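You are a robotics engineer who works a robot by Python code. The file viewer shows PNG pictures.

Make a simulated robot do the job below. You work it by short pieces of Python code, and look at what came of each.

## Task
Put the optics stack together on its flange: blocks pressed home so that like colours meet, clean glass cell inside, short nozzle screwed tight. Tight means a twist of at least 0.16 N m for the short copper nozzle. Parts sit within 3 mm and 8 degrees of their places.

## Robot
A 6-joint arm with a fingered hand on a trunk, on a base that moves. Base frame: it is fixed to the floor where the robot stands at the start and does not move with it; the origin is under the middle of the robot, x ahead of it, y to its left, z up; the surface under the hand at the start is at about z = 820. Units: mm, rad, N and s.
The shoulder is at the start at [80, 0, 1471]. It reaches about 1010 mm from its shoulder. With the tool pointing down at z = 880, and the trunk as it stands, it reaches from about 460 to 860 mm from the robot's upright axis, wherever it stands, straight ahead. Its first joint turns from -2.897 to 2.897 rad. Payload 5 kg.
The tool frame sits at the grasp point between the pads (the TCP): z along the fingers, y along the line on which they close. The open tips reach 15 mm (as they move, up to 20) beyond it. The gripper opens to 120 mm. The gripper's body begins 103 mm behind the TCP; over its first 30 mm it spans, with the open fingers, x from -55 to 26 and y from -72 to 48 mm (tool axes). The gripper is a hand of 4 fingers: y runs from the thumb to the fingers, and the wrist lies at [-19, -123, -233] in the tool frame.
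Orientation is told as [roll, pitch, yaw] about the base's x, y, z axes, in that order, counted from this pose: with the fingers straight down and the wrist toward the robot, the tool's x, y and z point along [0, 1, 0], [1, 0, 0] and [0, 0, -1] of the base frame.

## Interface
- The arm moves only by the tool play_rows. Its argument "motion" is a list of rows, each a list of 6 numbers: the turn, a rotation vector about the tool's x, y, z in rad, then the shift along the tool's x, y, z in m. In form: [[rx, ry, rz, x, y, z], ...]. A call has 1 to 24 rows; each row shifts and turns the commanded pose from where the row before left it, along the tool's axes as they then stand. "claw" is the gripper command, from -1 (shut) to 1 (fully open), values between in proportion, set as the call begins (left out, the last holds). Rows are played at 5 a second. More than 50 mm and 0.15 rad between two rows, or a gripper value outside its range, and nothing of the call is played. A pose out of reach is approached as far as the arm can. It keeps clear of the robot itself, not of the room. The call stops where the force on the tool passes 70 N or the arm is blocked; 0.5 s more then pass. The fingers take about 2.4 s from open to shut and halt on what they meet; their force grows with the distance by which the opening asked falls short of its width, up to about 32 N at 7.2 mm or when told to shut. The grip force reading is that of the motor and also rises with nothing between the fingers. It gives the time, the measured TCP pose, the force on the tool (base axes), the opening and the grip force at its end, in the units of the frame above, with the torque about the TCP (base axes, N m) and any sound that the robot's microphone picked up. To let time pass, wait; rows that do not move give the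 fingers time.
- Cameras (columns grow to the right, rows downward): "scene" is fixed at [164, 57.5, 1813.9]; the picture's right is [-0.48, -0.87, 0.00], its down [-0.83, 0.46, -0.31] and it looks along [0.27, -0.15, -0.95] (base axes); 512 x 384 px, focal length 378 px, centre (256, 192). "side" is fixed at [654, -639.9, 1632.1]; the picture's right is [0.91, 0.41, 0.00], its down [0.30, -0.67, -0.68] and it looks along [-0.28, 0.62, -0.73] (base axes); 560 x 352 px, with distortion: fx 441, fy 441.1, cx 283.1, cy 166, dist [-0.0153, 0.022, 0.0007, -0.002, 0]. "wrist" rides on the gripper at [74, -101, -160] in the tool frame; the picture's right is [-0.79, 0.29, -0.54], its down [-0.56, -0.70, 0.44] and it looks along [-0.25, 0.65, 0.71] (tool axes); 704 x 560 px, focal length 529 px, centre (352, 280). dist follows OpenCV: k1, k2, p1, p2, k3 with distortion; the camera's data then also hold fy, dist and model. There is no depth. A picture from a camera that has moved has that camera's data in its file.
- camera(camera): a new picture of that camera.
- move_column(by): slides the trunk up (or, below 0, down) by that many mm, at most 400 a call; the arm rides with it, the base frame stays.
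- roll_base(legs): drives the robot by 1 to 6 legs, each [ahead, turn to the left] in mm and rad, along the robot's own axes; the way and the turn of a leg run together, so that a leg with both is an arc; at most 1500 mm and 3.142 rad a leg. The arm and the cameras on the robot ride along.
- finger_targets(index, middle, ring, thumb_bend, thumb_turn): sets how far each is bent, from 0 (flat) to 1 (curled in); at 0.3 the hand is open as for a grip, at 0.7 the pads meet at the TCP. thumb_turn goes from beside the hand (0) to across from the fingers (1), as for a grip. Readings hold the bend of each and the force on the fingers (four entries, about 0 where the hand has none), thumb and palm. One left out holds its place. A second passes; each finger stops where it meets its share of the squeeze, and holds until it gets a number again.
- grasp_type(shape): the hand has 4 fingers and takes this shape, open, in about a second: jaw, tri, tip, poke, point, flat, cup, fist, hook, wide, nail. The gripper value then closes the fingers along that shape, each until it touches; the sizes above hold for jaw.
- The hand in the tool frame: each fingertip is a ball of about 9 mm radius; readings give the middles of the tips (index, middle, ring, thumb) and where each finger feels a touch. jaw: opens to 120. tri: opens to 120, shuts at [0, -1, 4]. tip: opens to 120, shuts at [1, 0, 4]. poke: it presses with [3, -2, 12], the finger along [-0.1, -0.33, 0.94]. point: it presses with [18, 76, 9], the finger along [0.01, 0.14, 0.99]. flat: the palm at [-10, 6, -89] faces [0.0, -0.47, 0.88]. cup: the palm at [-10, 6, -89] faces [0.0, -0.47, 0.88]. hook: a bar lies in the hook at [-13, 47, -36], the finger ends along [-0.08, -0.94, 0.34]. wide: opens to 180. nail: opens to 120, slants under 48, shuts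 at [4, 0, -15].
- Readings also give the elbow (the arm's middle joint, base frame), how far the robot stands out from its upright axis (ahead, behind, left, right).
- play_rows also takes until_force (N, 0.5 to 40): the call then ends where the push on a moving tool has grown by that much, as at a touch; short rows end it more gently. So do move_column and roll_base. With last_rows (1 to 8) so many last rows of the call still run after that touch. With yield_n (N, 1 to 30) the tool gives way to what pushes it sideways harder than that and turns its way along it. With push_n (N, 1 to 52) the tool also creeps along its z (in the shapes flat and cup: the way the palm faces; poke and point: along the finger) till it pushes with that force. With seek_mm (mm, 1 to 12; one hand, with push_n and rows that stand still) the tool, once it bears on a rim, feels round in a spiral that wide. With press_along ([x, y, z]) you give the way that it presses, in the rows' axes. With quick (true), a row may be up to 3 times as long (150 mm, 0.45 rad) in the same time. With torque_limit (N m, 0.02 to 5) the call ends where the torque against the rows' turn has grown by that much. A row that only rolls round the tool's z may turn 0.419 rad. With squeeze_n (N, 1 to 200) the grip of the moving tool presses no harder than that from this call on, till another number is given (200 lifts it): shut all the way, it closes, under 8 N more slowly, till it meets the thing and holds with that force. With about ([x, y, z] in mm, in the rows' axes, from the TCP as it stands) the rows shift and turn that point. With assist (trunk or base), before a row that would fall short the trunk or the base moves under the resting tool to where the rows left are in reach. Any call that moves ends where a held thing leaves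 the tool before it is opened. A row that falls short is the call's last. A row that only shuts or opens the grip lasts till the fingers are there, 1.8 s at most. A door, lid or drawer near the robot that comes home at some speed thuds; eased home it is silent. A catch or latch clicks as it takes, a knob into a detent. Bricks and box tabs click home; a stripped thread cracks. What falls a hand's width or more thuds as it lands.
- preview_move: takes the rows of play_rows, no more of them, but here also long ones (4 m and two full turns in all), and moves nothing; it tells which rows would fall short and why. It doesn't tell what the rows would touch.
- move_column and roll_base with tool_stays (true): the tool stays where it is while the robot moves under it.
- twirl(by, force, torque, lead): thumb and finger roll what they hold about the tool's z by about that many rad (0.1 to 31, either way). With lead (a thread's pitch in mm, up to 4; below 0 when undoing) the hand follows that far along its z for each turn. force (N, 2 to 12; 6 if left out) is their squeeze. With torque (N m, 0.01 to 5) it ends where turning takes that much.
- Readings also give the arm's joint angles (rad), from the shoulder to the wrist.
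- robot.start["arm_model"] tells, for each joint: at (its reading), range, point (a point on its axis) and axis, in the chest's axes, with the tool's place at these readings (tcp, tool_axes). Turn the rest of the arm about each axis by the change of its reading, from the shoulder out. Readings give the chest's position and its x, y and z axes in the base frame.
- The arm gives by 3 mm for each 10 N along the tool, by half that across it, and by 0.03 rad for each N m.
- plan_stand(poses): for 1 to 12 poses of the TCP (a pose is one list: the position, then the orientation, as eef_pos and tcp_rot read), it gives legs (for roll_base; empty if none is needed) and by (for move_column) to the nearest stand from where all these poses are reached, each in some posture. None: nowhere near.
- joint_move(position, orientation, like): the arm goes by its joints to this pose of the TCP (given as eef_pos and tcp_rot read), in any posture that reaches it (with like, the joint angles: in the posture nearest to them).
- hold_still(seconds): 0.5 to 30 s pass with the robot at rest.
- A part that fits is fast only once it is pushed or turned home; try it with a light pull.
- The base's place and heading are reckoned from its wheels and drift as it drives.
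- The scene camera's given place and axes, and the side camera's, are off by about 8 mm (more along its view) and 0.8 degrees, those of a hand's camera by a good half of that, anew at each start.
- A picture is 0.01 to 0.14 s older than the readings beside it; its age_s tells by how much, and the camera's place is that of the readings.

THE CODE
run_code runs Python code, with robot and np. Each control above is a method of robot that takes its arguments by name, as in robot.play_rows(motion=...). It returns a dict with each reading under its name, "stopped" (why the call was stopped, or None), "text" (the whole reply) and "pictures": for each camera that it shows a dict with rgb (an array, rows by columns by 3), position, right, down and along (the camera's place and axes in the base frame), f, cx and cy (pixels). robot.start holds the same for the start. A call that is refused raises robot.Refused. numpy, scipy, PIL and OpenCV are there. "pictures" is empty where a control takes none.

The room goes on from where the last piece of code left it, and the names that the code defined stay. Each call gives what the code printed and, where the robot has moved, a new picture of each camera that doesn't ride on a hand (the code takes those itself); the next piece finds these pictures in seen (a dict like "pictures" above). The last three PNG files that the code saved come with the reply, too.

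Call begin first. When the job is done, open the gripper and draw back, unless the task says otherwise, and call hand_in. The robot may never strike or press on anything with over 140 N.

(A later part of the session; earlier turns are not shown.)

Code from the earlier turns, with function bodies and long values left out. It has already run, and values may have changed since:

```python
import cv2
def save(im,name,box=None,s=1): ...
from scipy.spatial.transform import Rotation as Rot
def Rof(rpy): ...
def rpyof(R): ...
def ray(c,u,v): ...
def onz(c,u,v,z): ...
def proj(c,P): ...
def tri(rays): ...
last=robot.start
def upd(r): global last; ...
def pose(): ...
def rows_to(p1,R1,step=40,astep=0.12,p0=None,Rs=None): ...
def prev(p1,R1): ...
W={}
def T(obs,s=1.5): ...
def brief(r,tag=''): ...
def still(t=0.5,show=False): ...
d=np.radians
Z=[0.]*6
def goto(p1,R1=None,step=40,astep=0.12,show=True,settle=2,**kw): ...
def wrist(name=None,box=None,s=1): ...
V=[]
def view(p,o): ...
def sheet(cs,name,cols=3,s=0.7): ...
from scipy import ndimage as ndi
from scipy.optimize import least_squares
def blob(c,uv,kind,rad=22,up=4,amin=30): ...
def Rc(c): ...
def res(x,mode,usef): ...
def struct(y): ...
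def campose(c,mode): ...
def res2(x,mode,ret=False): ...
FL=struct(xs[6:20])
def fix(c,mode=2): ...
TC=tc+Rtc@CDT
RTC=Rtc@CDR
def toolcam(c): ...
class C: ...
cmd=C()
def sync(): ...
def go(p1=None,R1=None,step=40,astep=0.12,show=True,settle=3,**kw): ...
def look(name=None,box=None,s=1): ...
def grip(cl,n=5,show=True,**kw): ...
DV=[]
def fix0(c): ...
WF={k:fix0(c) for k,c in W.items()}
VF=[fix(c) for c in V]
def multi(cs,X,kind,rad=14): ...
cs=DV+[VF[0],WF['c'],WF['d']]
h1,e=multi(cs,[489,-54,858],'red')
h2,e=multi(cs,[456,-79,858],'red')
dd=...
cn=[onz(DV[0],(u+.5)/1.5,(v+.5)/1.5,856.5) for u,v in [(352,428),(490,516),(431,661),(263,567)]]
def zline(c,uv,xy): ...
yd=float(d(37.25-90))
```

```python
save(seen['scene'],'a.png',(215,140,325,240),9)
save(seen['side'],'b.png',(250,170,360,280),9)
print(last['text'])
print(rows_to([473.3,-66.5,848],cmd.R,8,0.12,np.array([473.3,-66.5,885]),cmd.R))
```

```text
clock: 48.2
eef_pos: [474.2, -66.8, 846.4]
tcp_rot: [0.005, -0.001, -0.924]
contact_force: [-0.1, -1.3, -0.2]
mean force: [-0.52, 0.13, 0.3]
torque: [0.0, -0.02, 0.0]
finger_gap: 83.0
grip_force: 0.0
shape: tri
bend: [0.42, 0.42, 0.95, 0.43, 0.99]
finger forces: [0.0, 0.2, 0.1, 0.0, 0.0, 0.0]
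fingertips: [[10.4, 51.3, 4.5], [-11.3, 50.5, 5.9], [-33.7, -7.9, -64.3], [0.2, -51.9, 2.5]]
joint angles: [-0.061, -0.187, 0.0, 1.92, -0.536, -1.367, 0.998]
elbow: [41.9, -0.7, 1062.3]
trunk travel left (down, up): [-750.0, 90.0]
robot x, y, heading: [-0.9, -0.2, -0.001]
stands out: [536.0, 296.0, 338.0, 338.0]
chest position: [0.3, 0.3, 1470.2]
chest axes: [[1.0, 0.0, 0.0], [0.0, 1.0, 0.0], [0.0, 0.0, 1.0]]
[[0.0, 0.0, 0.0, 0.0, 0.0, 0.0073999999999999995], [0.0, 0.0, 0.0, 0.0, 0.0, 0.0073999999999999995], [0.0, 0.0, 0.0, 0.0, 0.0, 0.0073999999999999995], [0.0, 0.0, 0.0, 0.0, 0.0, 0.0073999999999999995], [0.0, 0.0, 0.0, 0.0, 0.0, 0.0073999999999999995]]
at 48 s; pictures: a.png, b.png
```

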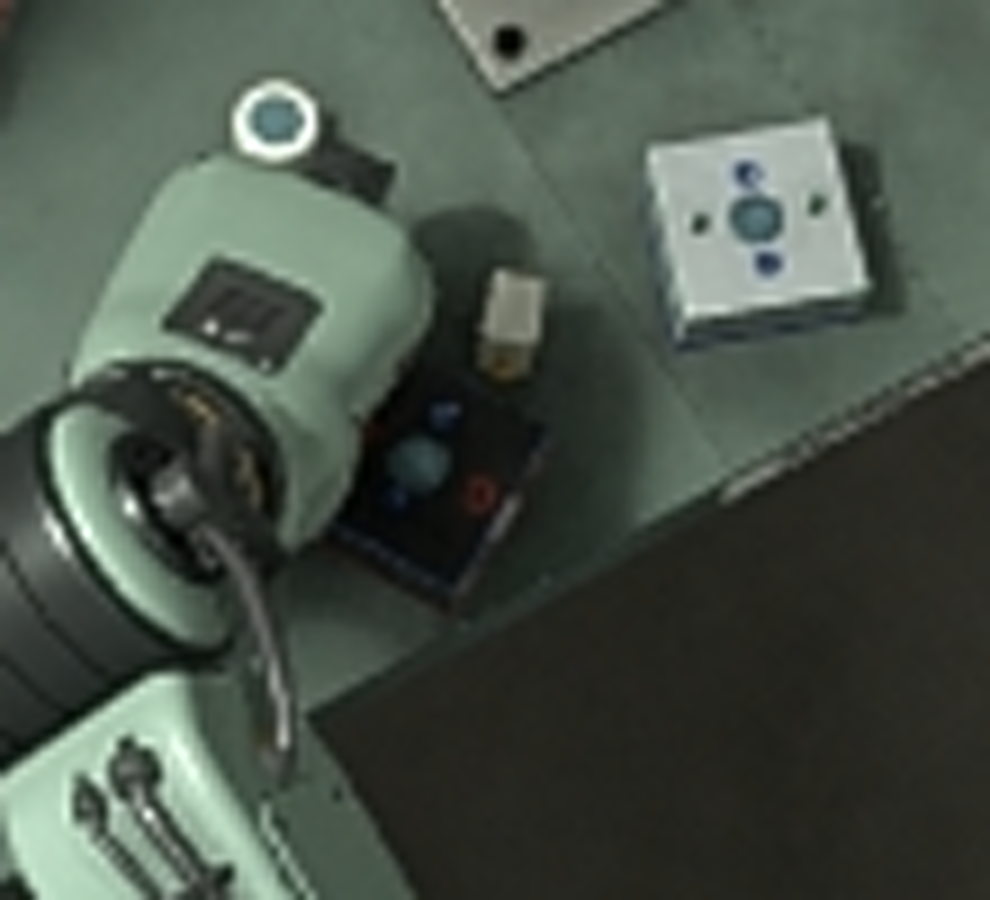

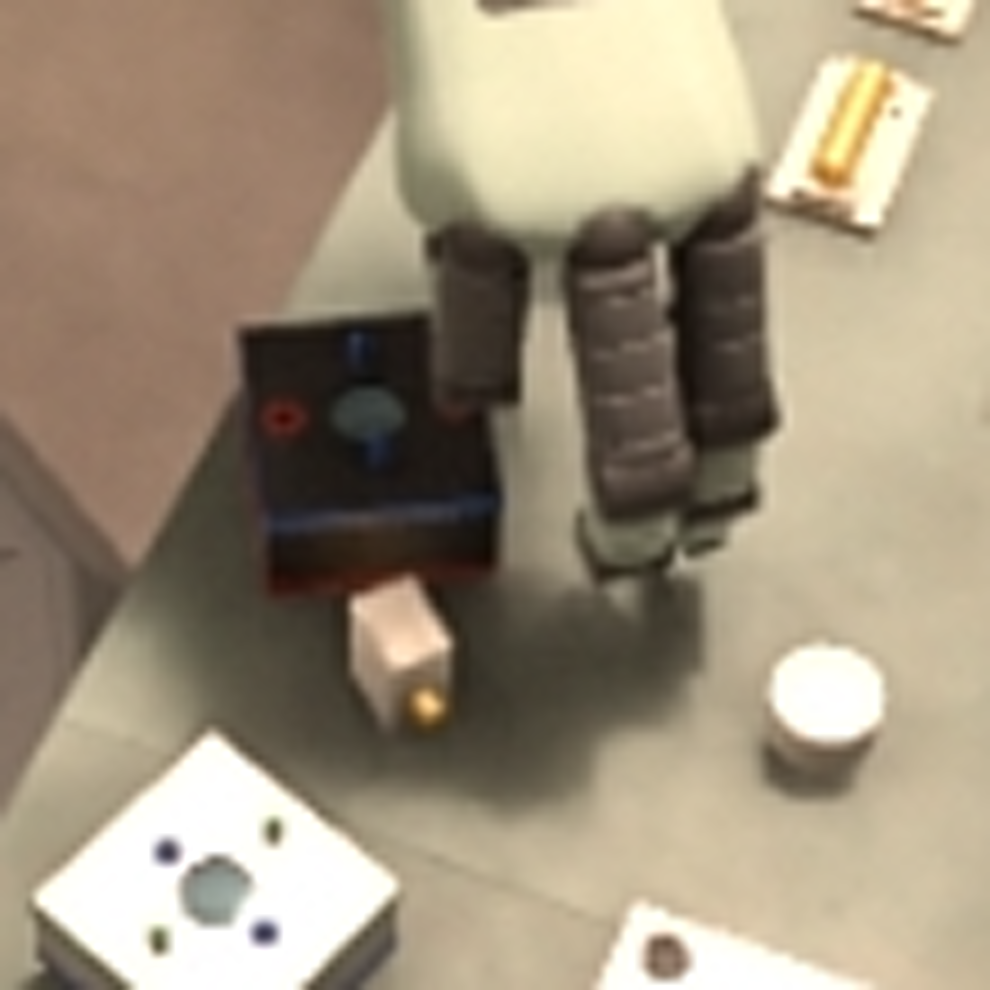

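```python
go([473.3,-66.5,925],step=15,until_force=5)
print(tri([ray(seen['scene'],215+418/9,140+462/9),ray(seen['side'],250+367/9,170+413/9)]))
print(prev([400,-100,925],[0,0,yd]))
print(prev([432,-97,848],[0,0,yd]))
c=look('a.png',s=1.5)
```

```text
t 52.0 pos [473.6, -67.3, 925.1] rot [0.005, -0.001, -0.924] F [0.7, 0.2, 0.6] T [-0.02, 0.01, 0.05] gap 83.0 grip 0.0 ff [0.0, 0.0, 0.0, 0.1, 0.0, 0.1] stop: None
   >> mean force: [0.04, -0.08, 0.26]
(array([ 431.54, -107.4 ,  845.69]), [0.2, 0.2])
would fall short: row 1 (row 1: the arm would meet the robot's body; short by 19.0 mm and 0.0 rad; the last pose is in reach with the trunk moved by -100.0 mm; with assist the robot looks for a place from which the rows are in reach)
fingertips at the last pose, as now bent (base frame): [[439.0, -134.0, 920.0], [421.0, -147.0, 920.0], [368.0, -113.0, 990.0], [367.0, -58.0, 922.0]]
every row is in reach
fingertips at the last pose, as now bent (base frame): [[471.0, -131.0, 843.0], [453.0, -144.0, 843.0], [400.0, -110.0, 913.0], [399.0, -56.0, 845.0]]
at 53 s; pictures: scene, side, a.png
```

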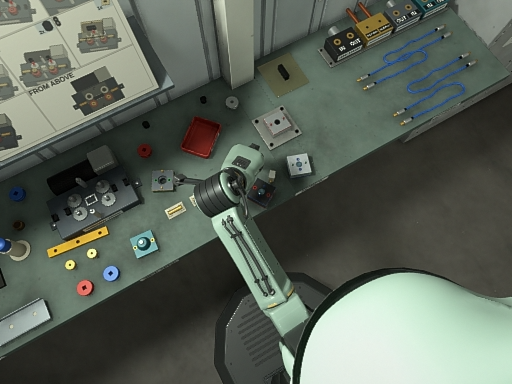

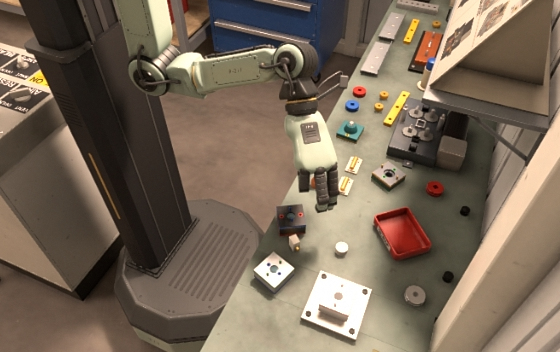

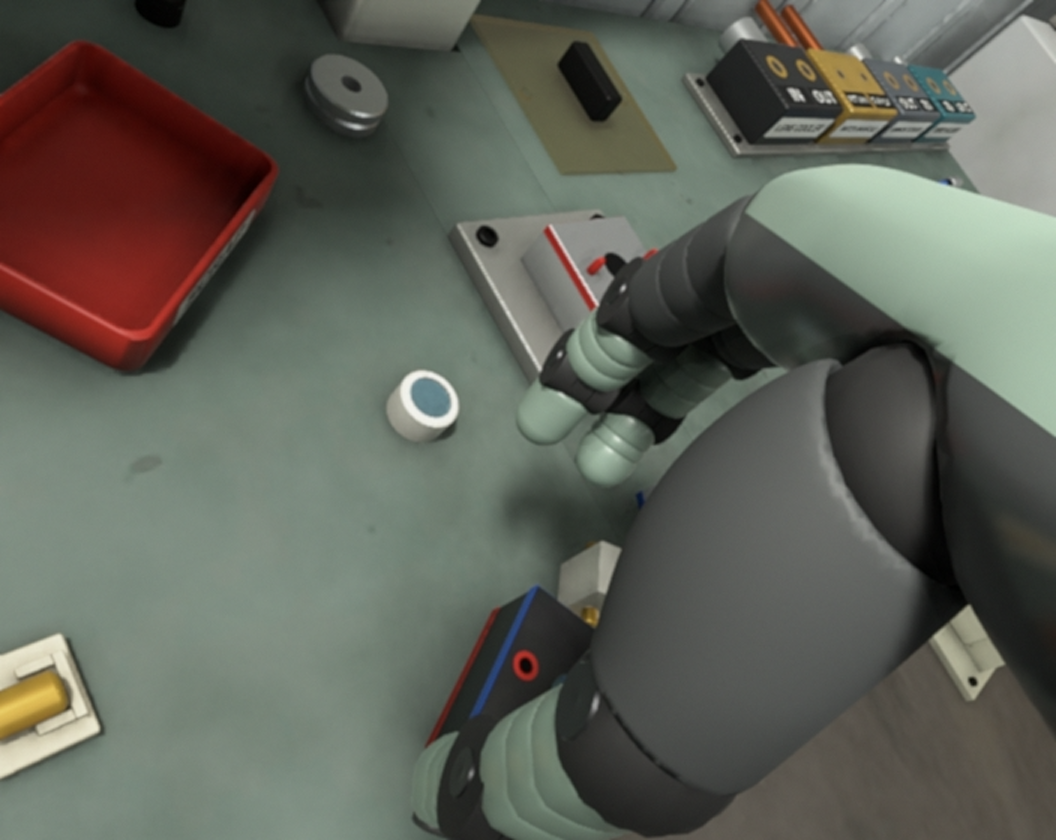

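```python
def prevpath(pts):
    p,R=cmd.p,cmd.R;rows=[]
    for p1,o in pts:
        R1=Rof(o);rows+=rows_to(p1,R1,150,0.45,p,R);p,R=np.array(p1,float),R1
    return len(rows),robot.preview_move(motion=rows)['text'].split('\n')[0]
print(prevpath([([480,-150,930],[0,0,0]),([433,-150,925],[0,0,0.56]),([433,-112,900],[0,0,0.56]),([433,-112,846],[0,0,0.56]),([433,-112,920],[0,0,0.56]),([520,-180,940],[0,0,-0.5]),([592,-252,940],[0,0,-1.56]),([592,-252,870],[0,0,-1.56])]))
go([480,-150,930],[0,0,0]); DV=[look('a.png',s=1.5)]
go([433,-150,925],[0,0,0.56]); DV.append(look('b.png',s=1.5))
```

```text
(15, 'every row is in reach')
 t 54.8 pos [480.3, -150.5, 929.1] rot [0.003, -0.006, 0.004] F [0.0, 0.5, 0.7] T [-0.01, -0.02, 0.03] gap 83.0 grip 0.1 ff [0.0, 0.0, 0.0, 0.1, 0.0, 0.0] stop: None
   >> mean force: [-0.16, 0.02, -0.19]
 t 57.0 pos [431.5, -152.3, 925.1] rot [-0.002, -0.006, 0.559] F [0.3, 0.2, -0.7] T [-0.01, -0.02, 0.01] gap 83.0 grip 0.1 ff [0.0, 0.0, 0.1, 0.1, 0.0, 0.0] stop: None
   >> mean force: [-0.15, 0.61, 0.04]
at 58 s; pictures: scene, side, a.png, b.png
```

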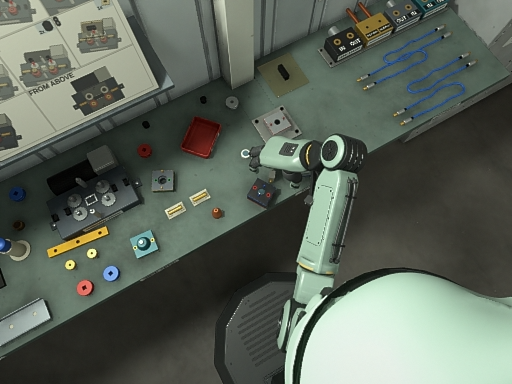

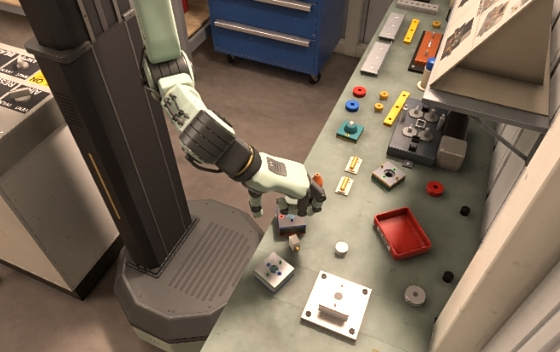

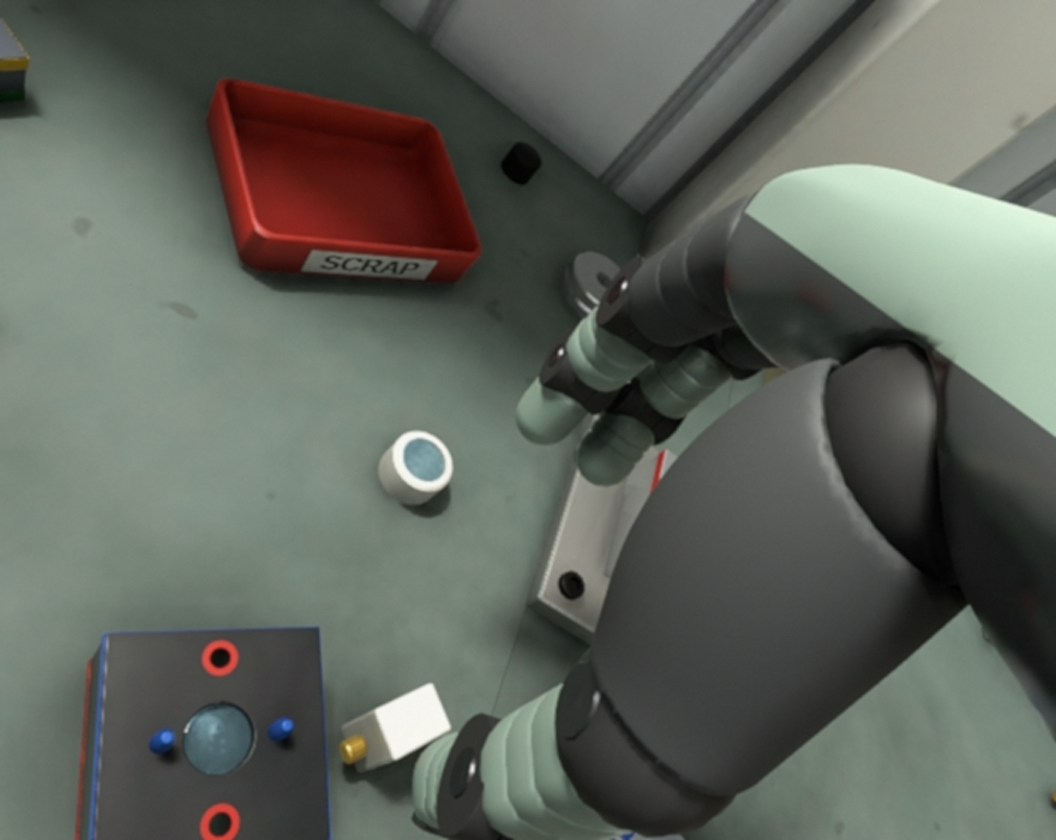

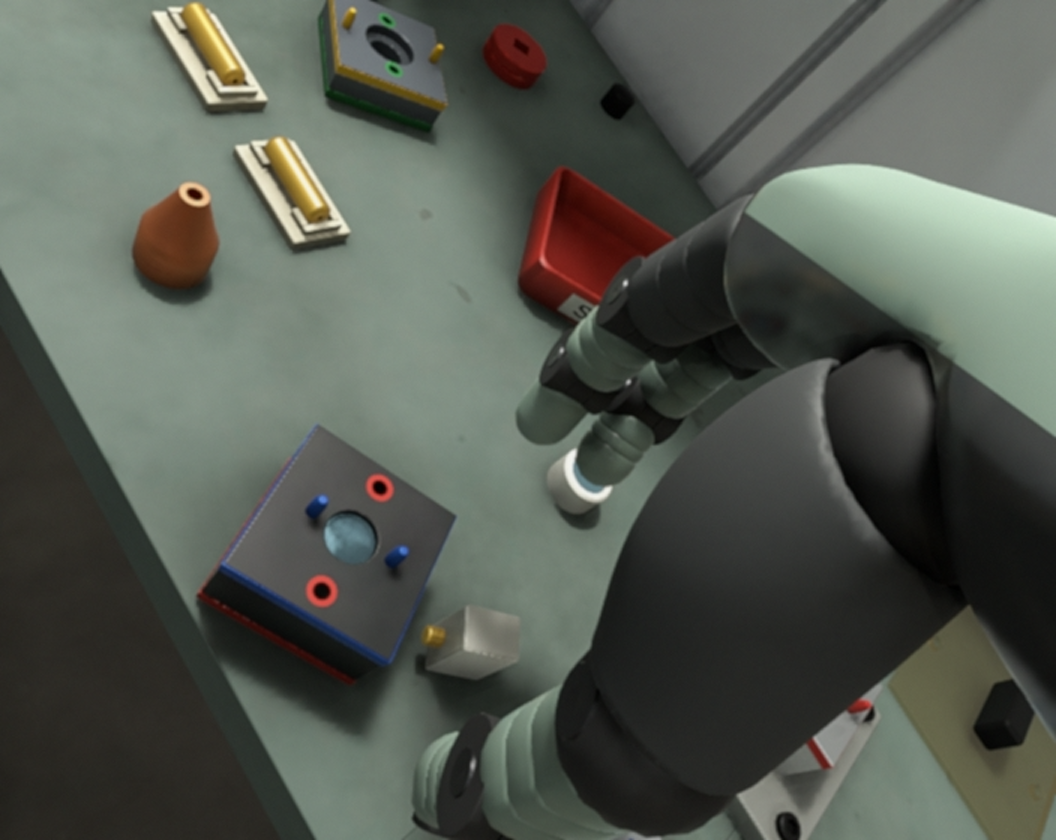

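```python
def pair(c,uv1,uv2,z,kind,s=1.5):
    qa=blob(c,np.array(uv1)/s,kind);qb=blob(c,np.array(uv2)/s,kind)
    a=onz(c,*qa,z);b=onz(c,*qb,z);dd=a-b
    print('centre',(a+b)/2,'sep',np.linalg.norm(dd).round(2),'ang',np.degrees(np.arctan2(dd[1],dd[0])).round(2))
    return (a+b)/2,np.arctan2(dd[1],dd[0])
m1,a1=pair(DV[0],(220,658),(220,823),858.5,'red')
m2,a2=pair(DV[1],(379,488),(321,591),858.5,'red')
m=(m1+m2)/2;yd=float((a1+a2)/2)
go([m[0],m[1],900],[0,0,yd])
go([m[0],m[1],882],step=10)
c=look('a.png',s=1.5)
for s_ in (1,-1):
    X=np.array([m[0]+s_*20.7*np.cos(yd),m[1]+s_*20.7*np.sin(yd),858.5]);q=blob(c,proj(c,X),'red');print(proj(c,X),q)
```

```text
Traceback (most recent call last):
  File "code19", line 7, in <module>
    m1,a1=pair(DV[0],(220,658),(220,823),858.5,'red')
          ~~~~^^^^^^^^^^^^^^^^^^^^^^^^^^^^^^^^^^^^^^^
  File "code19", line 4, in pair
    a=onz(c,*qa,z);b=onz(c,*qb,z);dd=a-b
                     ~~~^^^^^^^^^
TypeError: Value after * must be an iterable, not NoneType
at 58 s; pictures: none, as the robot has not moved
```

```python
m,a2=pair(DV[1],(379,488),(321,591),858.5,'red')
print(onz(DV[0],220.5/1.5,658.5/1.5,858.5),onz(DV[0],220.5/1.5,823.5/1.5,858.5))
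yd=float(a2)
go([m[0],m[1],900],[0,0,yd])
go([m[0],m[1],882],step=10)
c=look('a.png',s=1.5)
for s_ in (1,-1):
    X=np.array([m[0]+s_*20.7*np.cos(yd),m[1]+s_*20.7*np.sin(yd),858.5]);q=blob(c,proj(c,X),'red');print(proj(c,X),q)
```

```text
centre [ 431.52 -112.6   858.5 ] sep 41.6 ang 31.12
[ 450.64 -100.75  858.5 ] [ 415.39 -122.05  858.5 ]
 t 58.7 pos [430.7, -113.6, 897.6] rot [-0.003, -0.001, 0.542] F [0.3, 0.7, -0.2] T [-0.03, -0.01, 0.0] gap 83.0 grip 0.1 ff [0.0, 0.0, 0.0, 0.0, 0.0, 0.0] stop: None
   >> mean force: [0.36, 0.33, -0.42]
 t 59.7 pos [428.9, -112.6, 881.0] rot [-0.003, -0.001, 0.542] F [-0.3, -0.5, 0.1] T [0.02, 0.0, 0.0] gap 83.0 grip 0.2 ff [0.0, 0.0, 0.0, 0.1, 0.1, 0.1] stop: None
   >> mean force: [0.18, -0.09, 0.01]
[342.96 360.18] [339.72 357.18]
[311.16 446.1 ] [307.99 442.84]
at 60 s; pictures: scene, side, a.png
```

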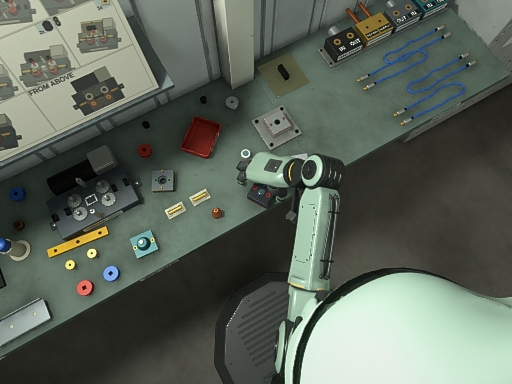

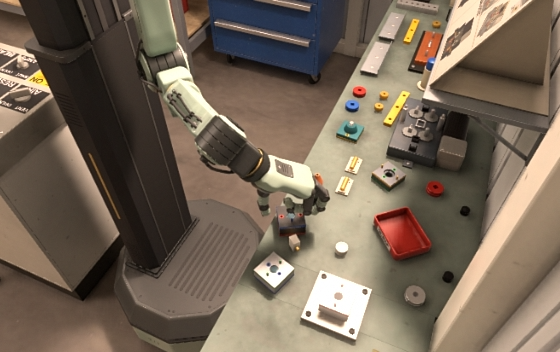

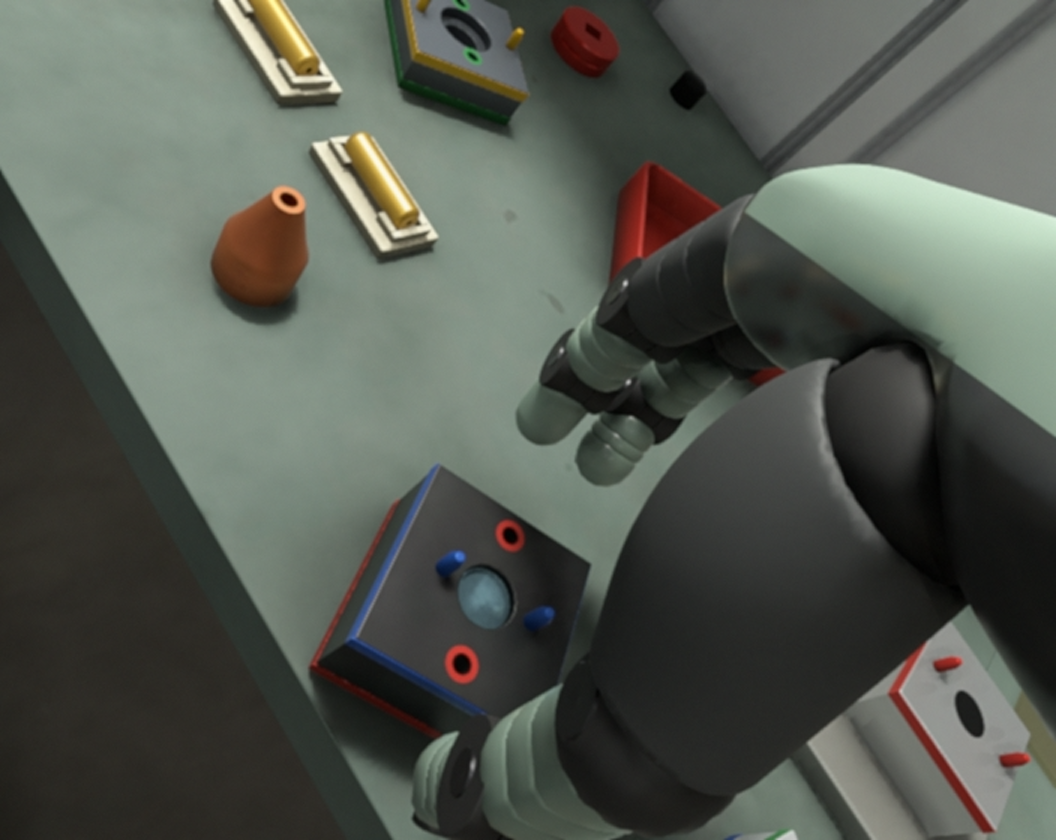

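```python
def intool(c,qa,qb,sep):
    t=toolcam(c);a=onz(t,*qa,0);b=onz(t,*qb,0)
    z=TC[2]+(-TC[2])*sep/np.linalg.norm(a-b)
    a=onz(t,*qa,z);b=onz(t,*qb,z);dd=a-b
    print('in tool',(a+b)/2,'ang',np.degrees(np.arctan2(dd[1],dd[0])).round(2))
    return (a+b)/2,np.arctan2(dd[1],dd[0])
mt,at=intool(c,(339.72,357.18),(307.99,442.84),41.5)
p=cmd.p+cmd.R@np.array([mt[0],mt[1]+0.5,0]);print(p)
go([p[0],p[1],880],step=10)
go([p[0],p[1],849],step=8,until_force=4)
c=look('a.png',s=1.5)
```

```text
in tool [ 0.52  3.16 23.4 ] ang 89.67
[ 434.38 -110.26  882.  ]
 t 61.1 pos [432.8, -110.5, 878.4] rot [-0.003, -0.001, 0.542] F [0.9, 0.1, -0.1] T [0.01, 0.01, 0.02] gap 83.0 grip 0.0 ff [0.1, 0.1, 0.0, 0.0, 0.0, 0.1] stop: None
   >> mean force: [-0.07, 0.19, 0.23]
 t 63.1 pos [433.7, -110.7, 847.0] rot [-0.003, -0.001, 0.542] F [0.7, 0.4, 0.5] T [0.01, 0.02, 0.02] gap 83.0 grip 0.1 ff [0.0, 0.0, 0.0, 0.0, 0.0, 0.0] stop: None
   >> mean force: [-0.12, 0.02, 0.13]
at 64 s; pictures: scene, side, a.png
```

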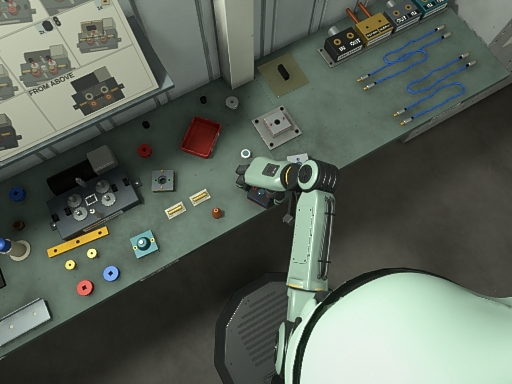

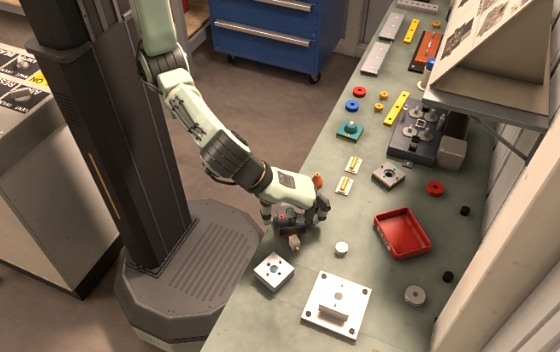

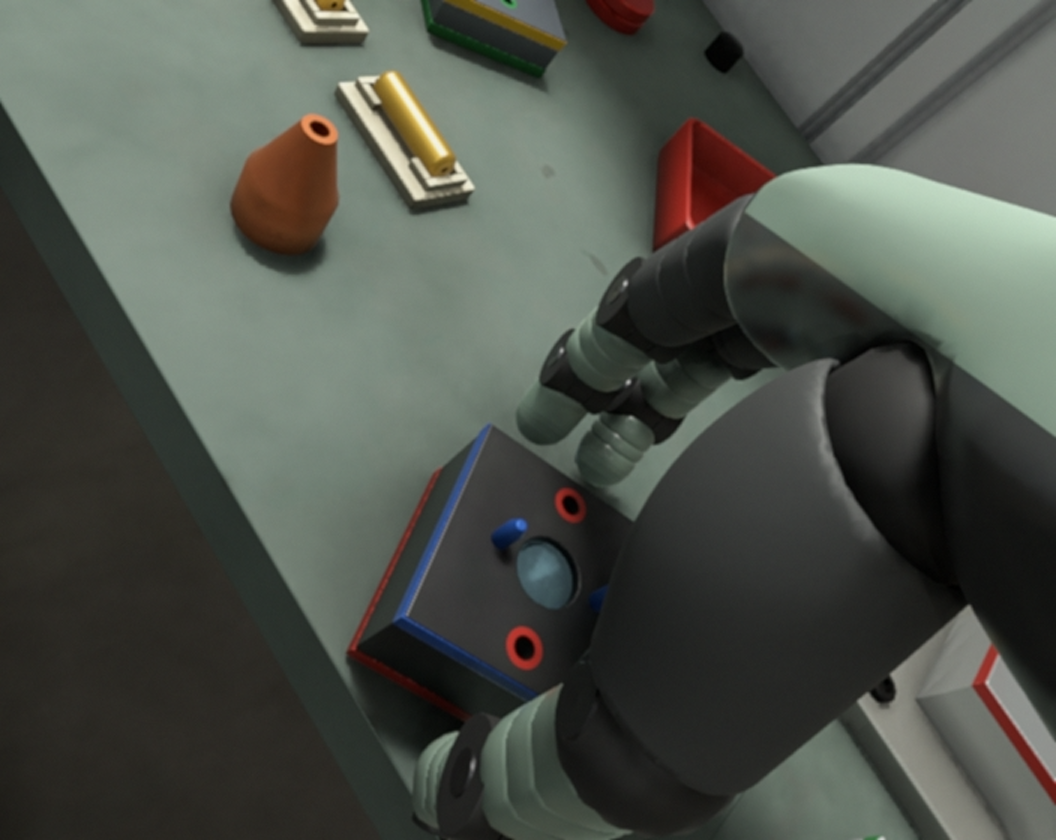

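```python
def rings(c,uva,uvb,kind,sep,s=1.5):
    qa=blob(c,np.array(uva)/s,kind,rad=25);qb=blob(c,np.array(uvb)/s,kind,rad=25);print(qa,qb)
    return intool(c,qa,qb,sep)
c0=c; rings(c,(570,505),(524,648),'red',41.5)
grip(0.0,n=3)
r=grip(-1,n=6,squeeze_n=25)
c=look('a.png',(200,200,480,520),3.5); rings(c,(570,505),(524,648),'red',41.5)
go(cmd.p+[0,0,20],step=8)
c=look('b.png',(200,200,480,520),3.5); rings(c,(570,505),(524,648),'red',41.5);still(1,True)
```

```text
None [349.45 431.97]
Traceback (most recent call last):
  File "code22", line 5, in <module>
    c0=c; rings(c,(570,505),(524,648),'red',41.5)
          ~~~~~^^^^^^^^^^^^^^^^^^^^^^^^^^^^^^^^^^
  File "code22", line 4, in rings
    return intool(c,qa,qb,sep)
  File "code21", line 3, in intool
    t=toolcam(c);a=onz(t,*qa,0);b=onz(t,*qb,0)
                   ~~~^^^^^^^^^
TypeError: Value after * must be an iterable, not NoneType
at 64 s; pictures: none, as the robot has not moved
```

```python
def score(im,kind):
    im=im.astype(np.float32);r,g,b=im[...,0],im[...,1],im[...,2]
    return {'red':r-(g+b)/2,'blue':b-(r+g)/2,'green':g-(r+b)/2,'yellow':r-b,'dark':-(r+g+b)/3,'bright':(r+g+b)/3,'glass':b-r}[kind]
def ring(c,uv,kind,rmax=20,rmin=3,full=False):
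    s=ndi.gaussian_filter(score(c['rgb'],kind),0.6);q=np.array(uv,float)
    for it in range(3):
        th=np.linspace(0,2*np.pi,48,endpoint=False);rr=np.arange(0,rmax,0.1);pts=[]
        for t in th:
            pr=ndi.map_coordinates(s,[q[1]-.5+rr*np.sin(t),q[0]-.5+rr*np.cos(t)],order=1,mode='nearest')
            g=ndi.gaussian_filter1d(pr,5,order=1);g[rr<rmin]=0;i=np.argmin(g)
            pts.append(q+rr[i]*np.array([np.cos(t),np.sin(t)]))
        pts=np.array(pts,np.float32);keep=np.ones(len(pts),bool)
        for k in range(4):
            (cx,cy),(A,B),an=cv2.fitEllipse(pts[keep]);an=np.radians(an)
            e=(pts-[cx,cy])@np.array([[np.cos(an),-np.sin(an)],[np.sin(an),np.cos(an)]])
            er=(np.hypot(e[:,0]/(A/2),e[:,1]/(B/2))-1)*(A+B)/4
            keep=np.abs(er)<max(0.4,2.5*np.median(np.abs(er)))
        q=np.array([cx,cy])
    if full: return q,(A,B),keep.mean(),er[keep].std()
    return q
def rings(c,uva,uvb,kind,sep,s=1.5,rmax=20):
    A=ring(c,np.array(uva)/s,kind,rmax,full=True);B=ring(c,np.array(uvb)/s,kind,rmax,full=True);print(A[0],np.round(A[1:2]),round(A[3],2),B[0],np.round(B[1:2]),round(B[3],2))
    return intool(c,A[0],B[0],sep)
c0=c; rings(c,(570,505),(524,648),'red',41.5)
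grip(0.0,n=3)
r=grip(-1,n=6,squeeze_n=25)
c=look('a.png',(200,200,480,520),3.5); rings(c,(570,505),(524,648),'red',41.5)
go(cmd.p+[0,0,20],step=8)
c=look('b.png',(200,200,480,520),3.5); rings(c,(570,505),(524,648),'red',41.5);still(1,True)
```

```text
[380.44 336.89] [[18. 25.]] 0.05 [349.65 432.08] [[23. 29.]] 0.05
in tool [ 0.61 -1.31 -9.87] ang 89.93
 t 65.0 pos [433.6, -110.8, 846.8] rot [-0.003, -0.001, 0.542] F [0.0, -1.2, -0.2] T [0.01, 0.01, 0.02] gap 59.6 grip 0.1 ff [0.0, 0.0, 0.1, 0.1, 0.1, 0.1] stop: None
   >> mean force: [-0.21, 0.05, -0.09]
   tips [[10.8, 38.9, 5.4], [-10.7, 38.4, 5.0], [-33.7, -7.9, -64.3], [0.3, -39.7, 3.6]]
 t 66.9 pos [433.5, -111.0, 846.5] rot [-0.002, 0.001, 0.543] F [-0.1, -0.9, 0.4] T [-0.03, 0.03, 0.0] gap 50.1 grip 25.2 ff [12.2, 11.6, 0.0, 0.1, 24.4, 0.0] stop: None
   >> mean force: [0.31, -0.24, -0.12] | touch: [[11.5, 29.5, 5.9], [-11.1, 28.8, 4.3], -, [0.1, -28.6, 2.7]]
   tips [[11.1, 35.7, 3.8], [-10.4, 36.0, 3.1], [-32.9, -6.0, -77.3], [0.6, -35.5, 2.8]]
[381.56 331.66] [[18. 24.]] 0.06 [350.82 425.46] [[23. 29.]] 0.08
in tool [  1.16   0.73 -10.41] ang 90.09
 t 68.7 pos [434.0, -112.0, 867.6] rot [-0.003, -0.001, 0.542] F [-0.2, 0.0, -2.1] T [-0.02, 0.01, 0.0] gap 49.9 grip 24.6 ff [12.2, 11.6, 0.0, 0.0, 23.9, 0.0] stop: None
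   >> mean force: [0.02, -0.01, -2.63] | touch: [[12.2, 30.4, 5.4], [-11.3, 28.7, 4.4], -, [-0.1, -28.6, 2.9]]
[381.37 331.64] [[18. 24.]] 0.06 [350.61 425.49] [[23. 29.]] 0.07
in tool [  1.24   0.68 -10.42] ang 90.07
still t 70.2 pos [434.0, -112.0, 867.6] rot [-0.003, -0.001, 0.542] F [-0.3, 0.6, -2.9] T [0.0, 0.04, 0.01] gap 49.9 grip 25.4 ff [12.4, 11.5, 0.0, 0.0, 23.9, 0.0] stop: None
   >> mean force: [-0.04, -0.02, -3.04] | touch: [[11.6, 29.5, 4.2], [-10.6, 29.2, 4.0], -, [-0.2, -28.5, 3.1]]
at 70 s; pictures: scene, side, a.png, b.png
```

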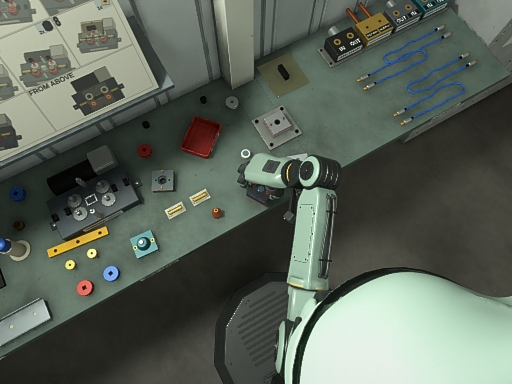

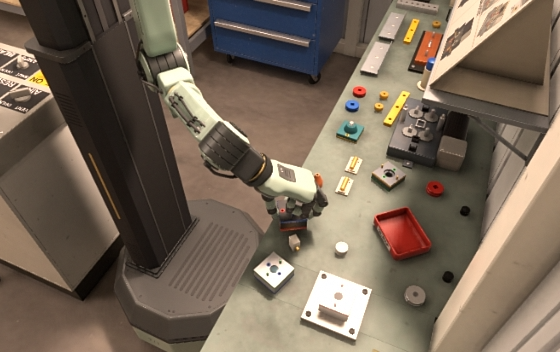

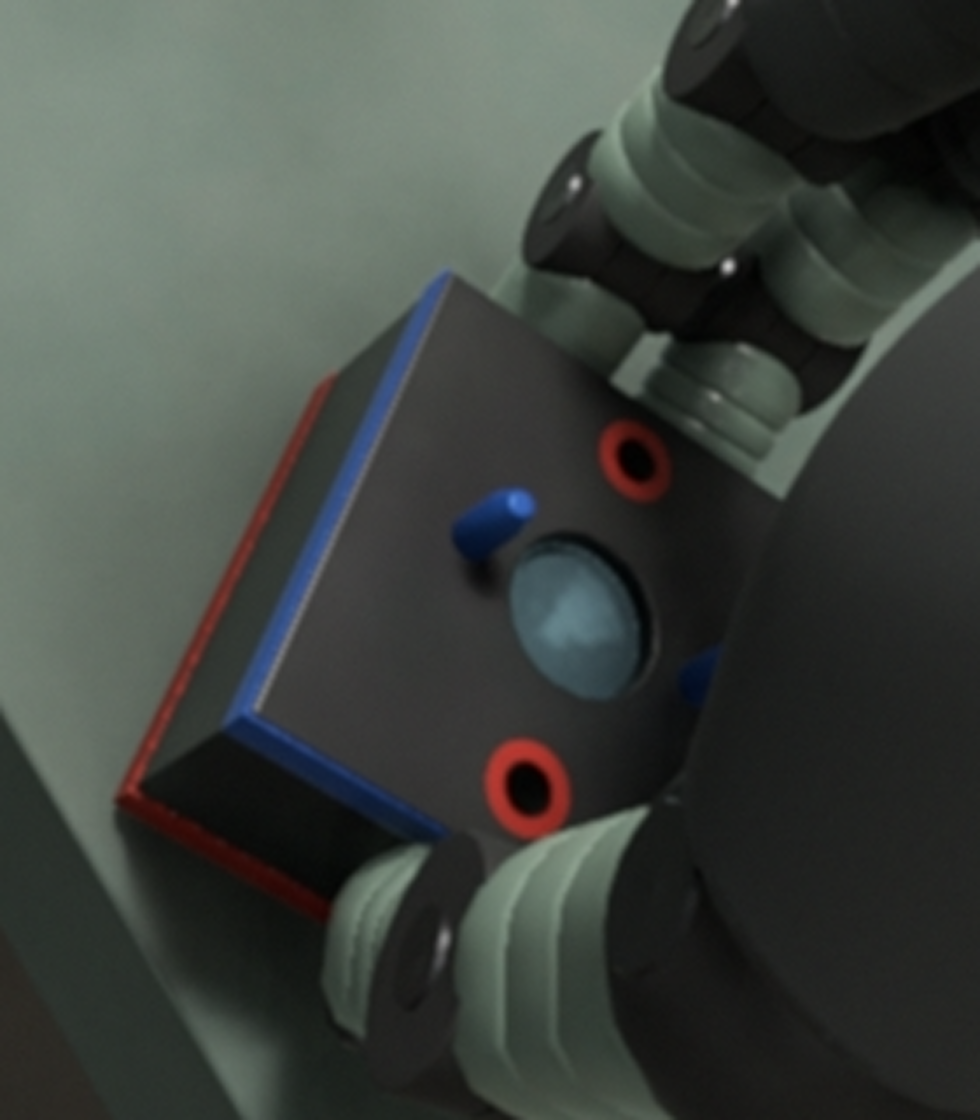

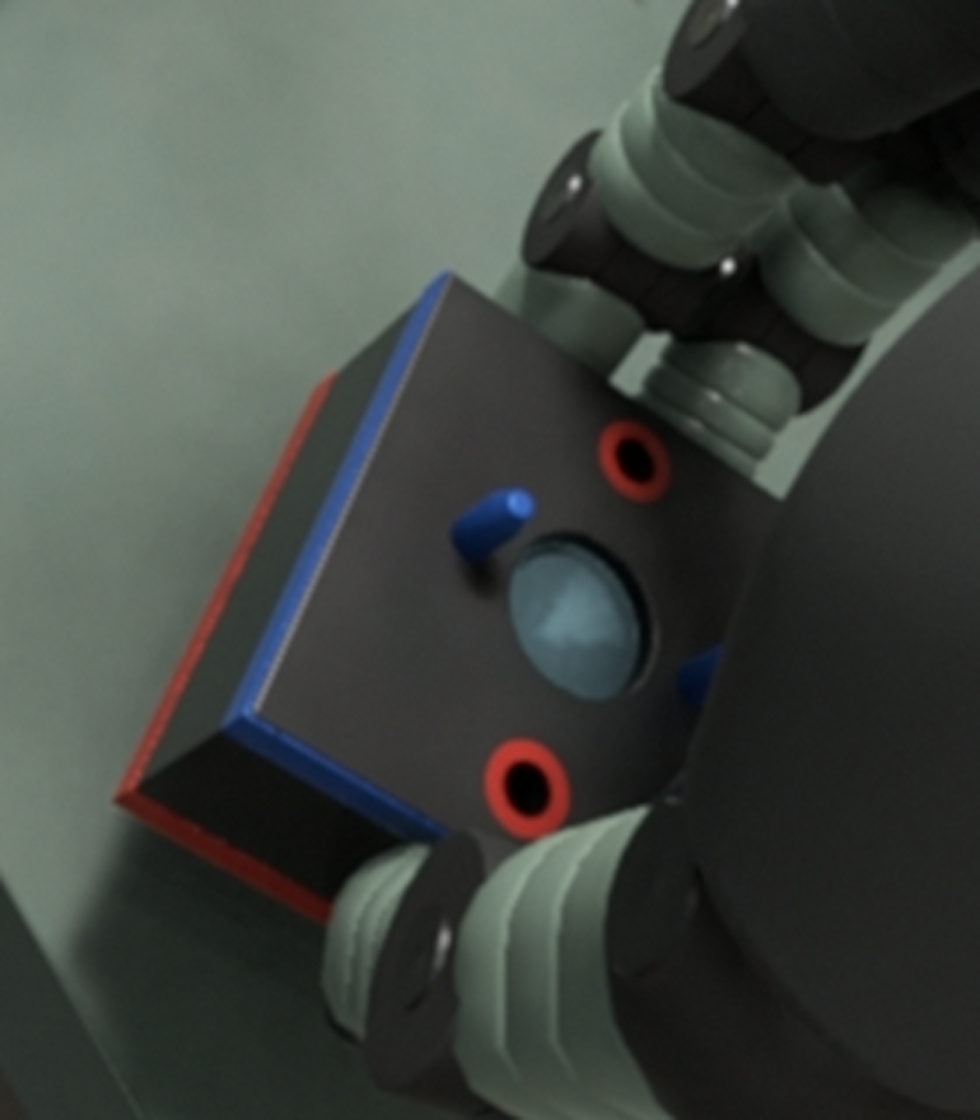

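```python
FC=FL['flc'].copy(); FY=0.0156
held=np.array([1.24,0.68,-10.42])
yp=float(-np.pi/2+FY)
go([cmd.p[0],cmd.p[1],925],step=20)
go([520,-180,935],[0,0,-0.5],step=25,astep=0.1,settle=0)
Rp=Rof([0,0,yp]); p=FC-Rp@held
go([p[0],p[1],925],Rp,step=25,astep=0.1)
c=look('a.png',s=1.5); rings(c,(570,497),(526,638),'red',41.5)
print(last['joint angles'])
for n in ('b0','b1','b2','b3','flc'): print(n,proj(c,FL[n]))
```

```text
t 71.5 pos [433.9, -111.8, 923.1] rot [-0.002, -0.001, 0.542] F [-0.4, -0.4, -1.6] T [0.03, -0.01, 0.01] gap 49.9 grip 25.4 ff [12.2, 11.6, 0.0, 0.0, 23.9, 0.0] stop: None
   >> mean force: [-0.03, -0.06, -2.22] | touch: [[11.6, 30.4, 3.7], [-10.5, 29.2, 4.6], -, [-0.7, -29.1, 3.1]]
 t 74.8 pos [520.0, -181.0, 934.7] rot [0.005, 0.001, -0.5] F [0.3, 0.4, -2.5] T [0.01, 0.0, 0.0] gap 49.8 grip 24.7 ff [12.4, 11.3, 0.0, 0.0, 23.8, 0.0] stop: None
   >> touch: [[11.5, 30.2, 5.2], [-10.9, 28.5, 4.8], -, [-0.2, -29.1, 3.8]]
 t 77.7 pos [590.7, -250.3, 925.1] rot [0.004, 0.002, -1.554] F [0.9, -0.6, -2.4] T [-0.01, 0.01, 0.0] gap 49.6 grip 25.2 ff [11.9, 12.0, 0.0, 0.0, 24.1, 0.0] stop: None
   >> mean force: [-0.38, 0.02, -2.8] | touch: [[12.2, 29.1, 4.7], [-10.6, 28.9, 4.8], -, [0.1, -28.9, 2.5]]
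[381.2 332.4] [[18. 24.]] 0.06 [350.07 425.84] [[23. 29.]] 0.09
in tool [ 1.05  0.75 -9.9 ] ang 90.33
[0.258, 0.328, 0.0, 1.532, -0.62, -1.639, 1.183]
b0 [298.15 564.96]
b1 [351.36 406.99]
b2 [132.88 480.13]
b3 [222.83 327.34]
flc [280.91 424.88]
at 78 s; pictures: scene, side, a.png
```

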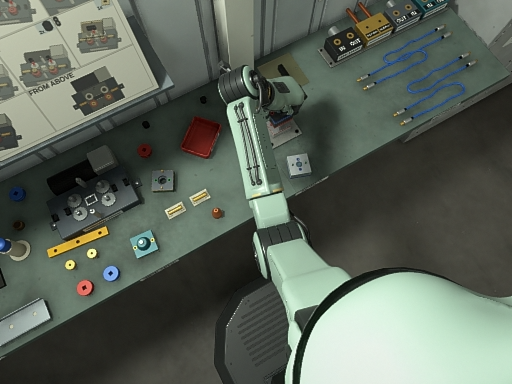

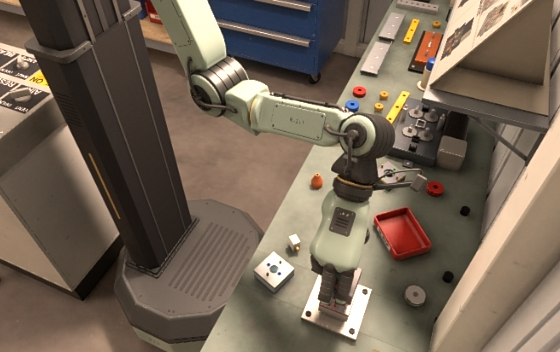

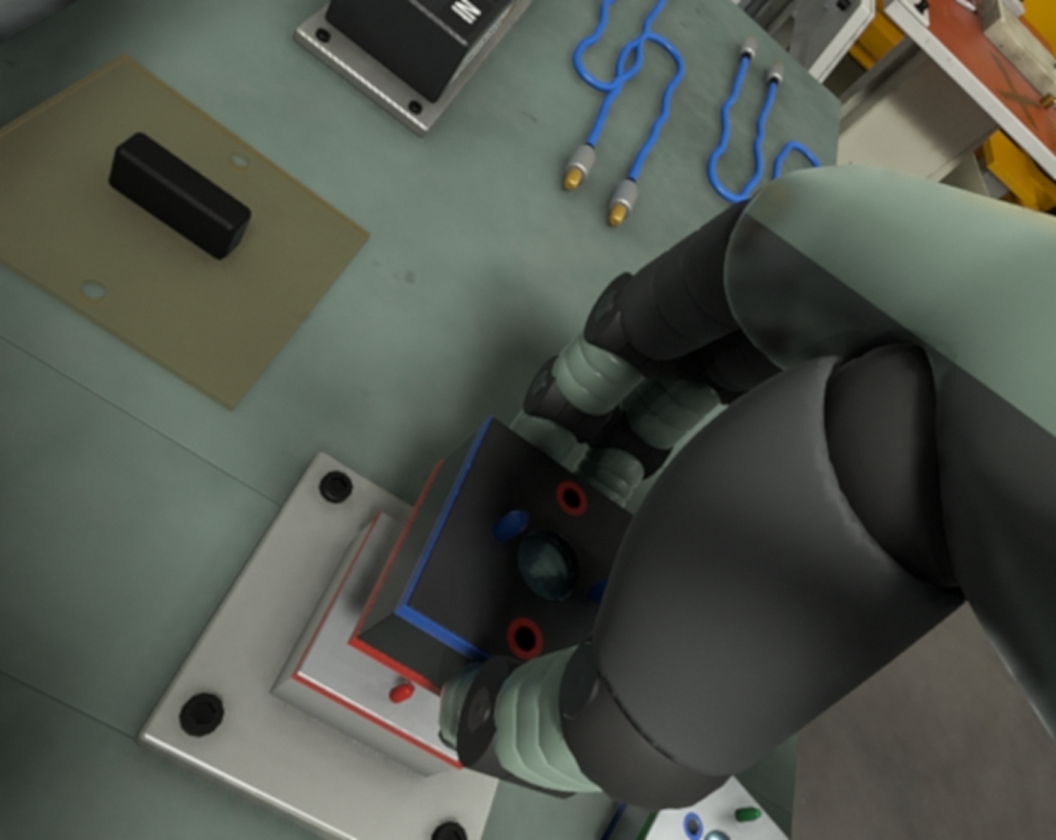

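```python
def flange_in_tool(c,names=('b0','b1','b2','b3'),show=True):
    t=toolcam(c);ob=[]
    for n in names:
        uv=proj(c,FL[n])
        if not(12<uv[0]<692 and 12<uv[1]<548): continue
        q=blob(c,uv,'dark',rad=14)
        if q is not None: ob.append((n,q))
    Rm=np.array([c['right'],c['down'],c['along']]).T
    def f(x):
        cc=dict(c);R=Rot.from_rotvec(x[3:]/1000).as_matrix()@Rm
        cc.update(position=c['position']+x[:3],right=R[:,0],down=R[:,1],along=R[:,2])
        return np.r_[np.concatenate([proj(cc,FL[n])-q for n,q in ob])/0.3,x[:3]/1.5,x[3:]/2.0]
    s=least_squares(f,np.zeros(6));x=s.x
    R=Rot.from_rotvec(x[3:]/1000).as_matrix()@Rm;Rt=R@RTC.T;pt=c['position']+x[:3]-Rt@TC
    if show: print('bolts',[n for n,q in ob],'corr',x,'res',(s.fun[:-6]*0.3).round(1),'TCP',pt,'rpy',rpyof(Rt)*1000)
    return pt,Rt
def heldpose(c,uva,uvb,kind,sep,rmax=20):
    mt,at=rings(c,uva,uvb,kind,sep,rmax=rmax); pt,Rt=flange_in_tool(c)
    w=pt+Rt@mt; dv=Rt@np.array([np.cos(at),np.sin(at),0])
    print('held top centre',w,'err xy',w[:2]-FC[:2],'holes dir',np.degrees(np.arctan2(dv[1],dv[0])).round(2),'want',np.degrees(FY).round(2),'mod 90')
    return w
heldpose(c,(570,497),(526,638),'red',41.5)
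go([cmd.p[0],cmd.p[1],900],step=10)
c=look('a.png',(100,230,480,560),3); w=heldpose(c,(570,497),(526,638),'red',41.5)
```

```text
[381.2 332.4] [[18. 24.]] 0.06 [350.07 425.84] [[23. 29.]] 0.09
in tool [ 1.05  0.75 -9.9 ] ang 90.33
bolts ['b2', 'b3'] corr [-0.24  1.42 -0.05  0.58  0.1   0.08] res [ 0.  0. -0. -0.] TCP [ 590.51 -250.15  924.49] rpy [    2.58     1.33 -1552.86]
held top centre [ 591.54 -250.89  934.39] err xy [-0.46  1.74] holes dir -89.3 want 0.89 mod 90
 t 79.5 pos [590.9, -254.7, 900.2] rot [0.004, 0.002, -1.553] F [0.5, 0.8, -2.5] T [0.04, -0.01, 0.01] gap 49.4 grip 24.8 ff [12.0, 12.0, 0.0, 0.0, 24.0, 0.1] stop: None
   >> mean force: [0.1, 0.13, -2.83] | touch: [[11.8, 29.3, 4.9], [-11.2, 28.8, 4.5], -, [-0.2, -28.7, 3.2]]
[381.17 332.42] [[18. 24.]] 0.07 [350.15 425.9 ] [[23. 29.]] 0.11
in tool [ 1.01  0.77 -9.85] ang 90.26
bolts ['b2', 'b3'] corr [-0.51  2.41  0.1   0.86  0.21  0.46] res [ 0.   0.1 -0.  -0.1] TCP [ 591.11 -251.46  900.17] rpy [    3.16     1.53 -1553.01]
held top centre [ 592.11 -252.22  910.02] err xy [0.1 0.4] holes dir -89.24 want 0.89 mod 90
at 80 s; pictures: scene, side, a.png
```

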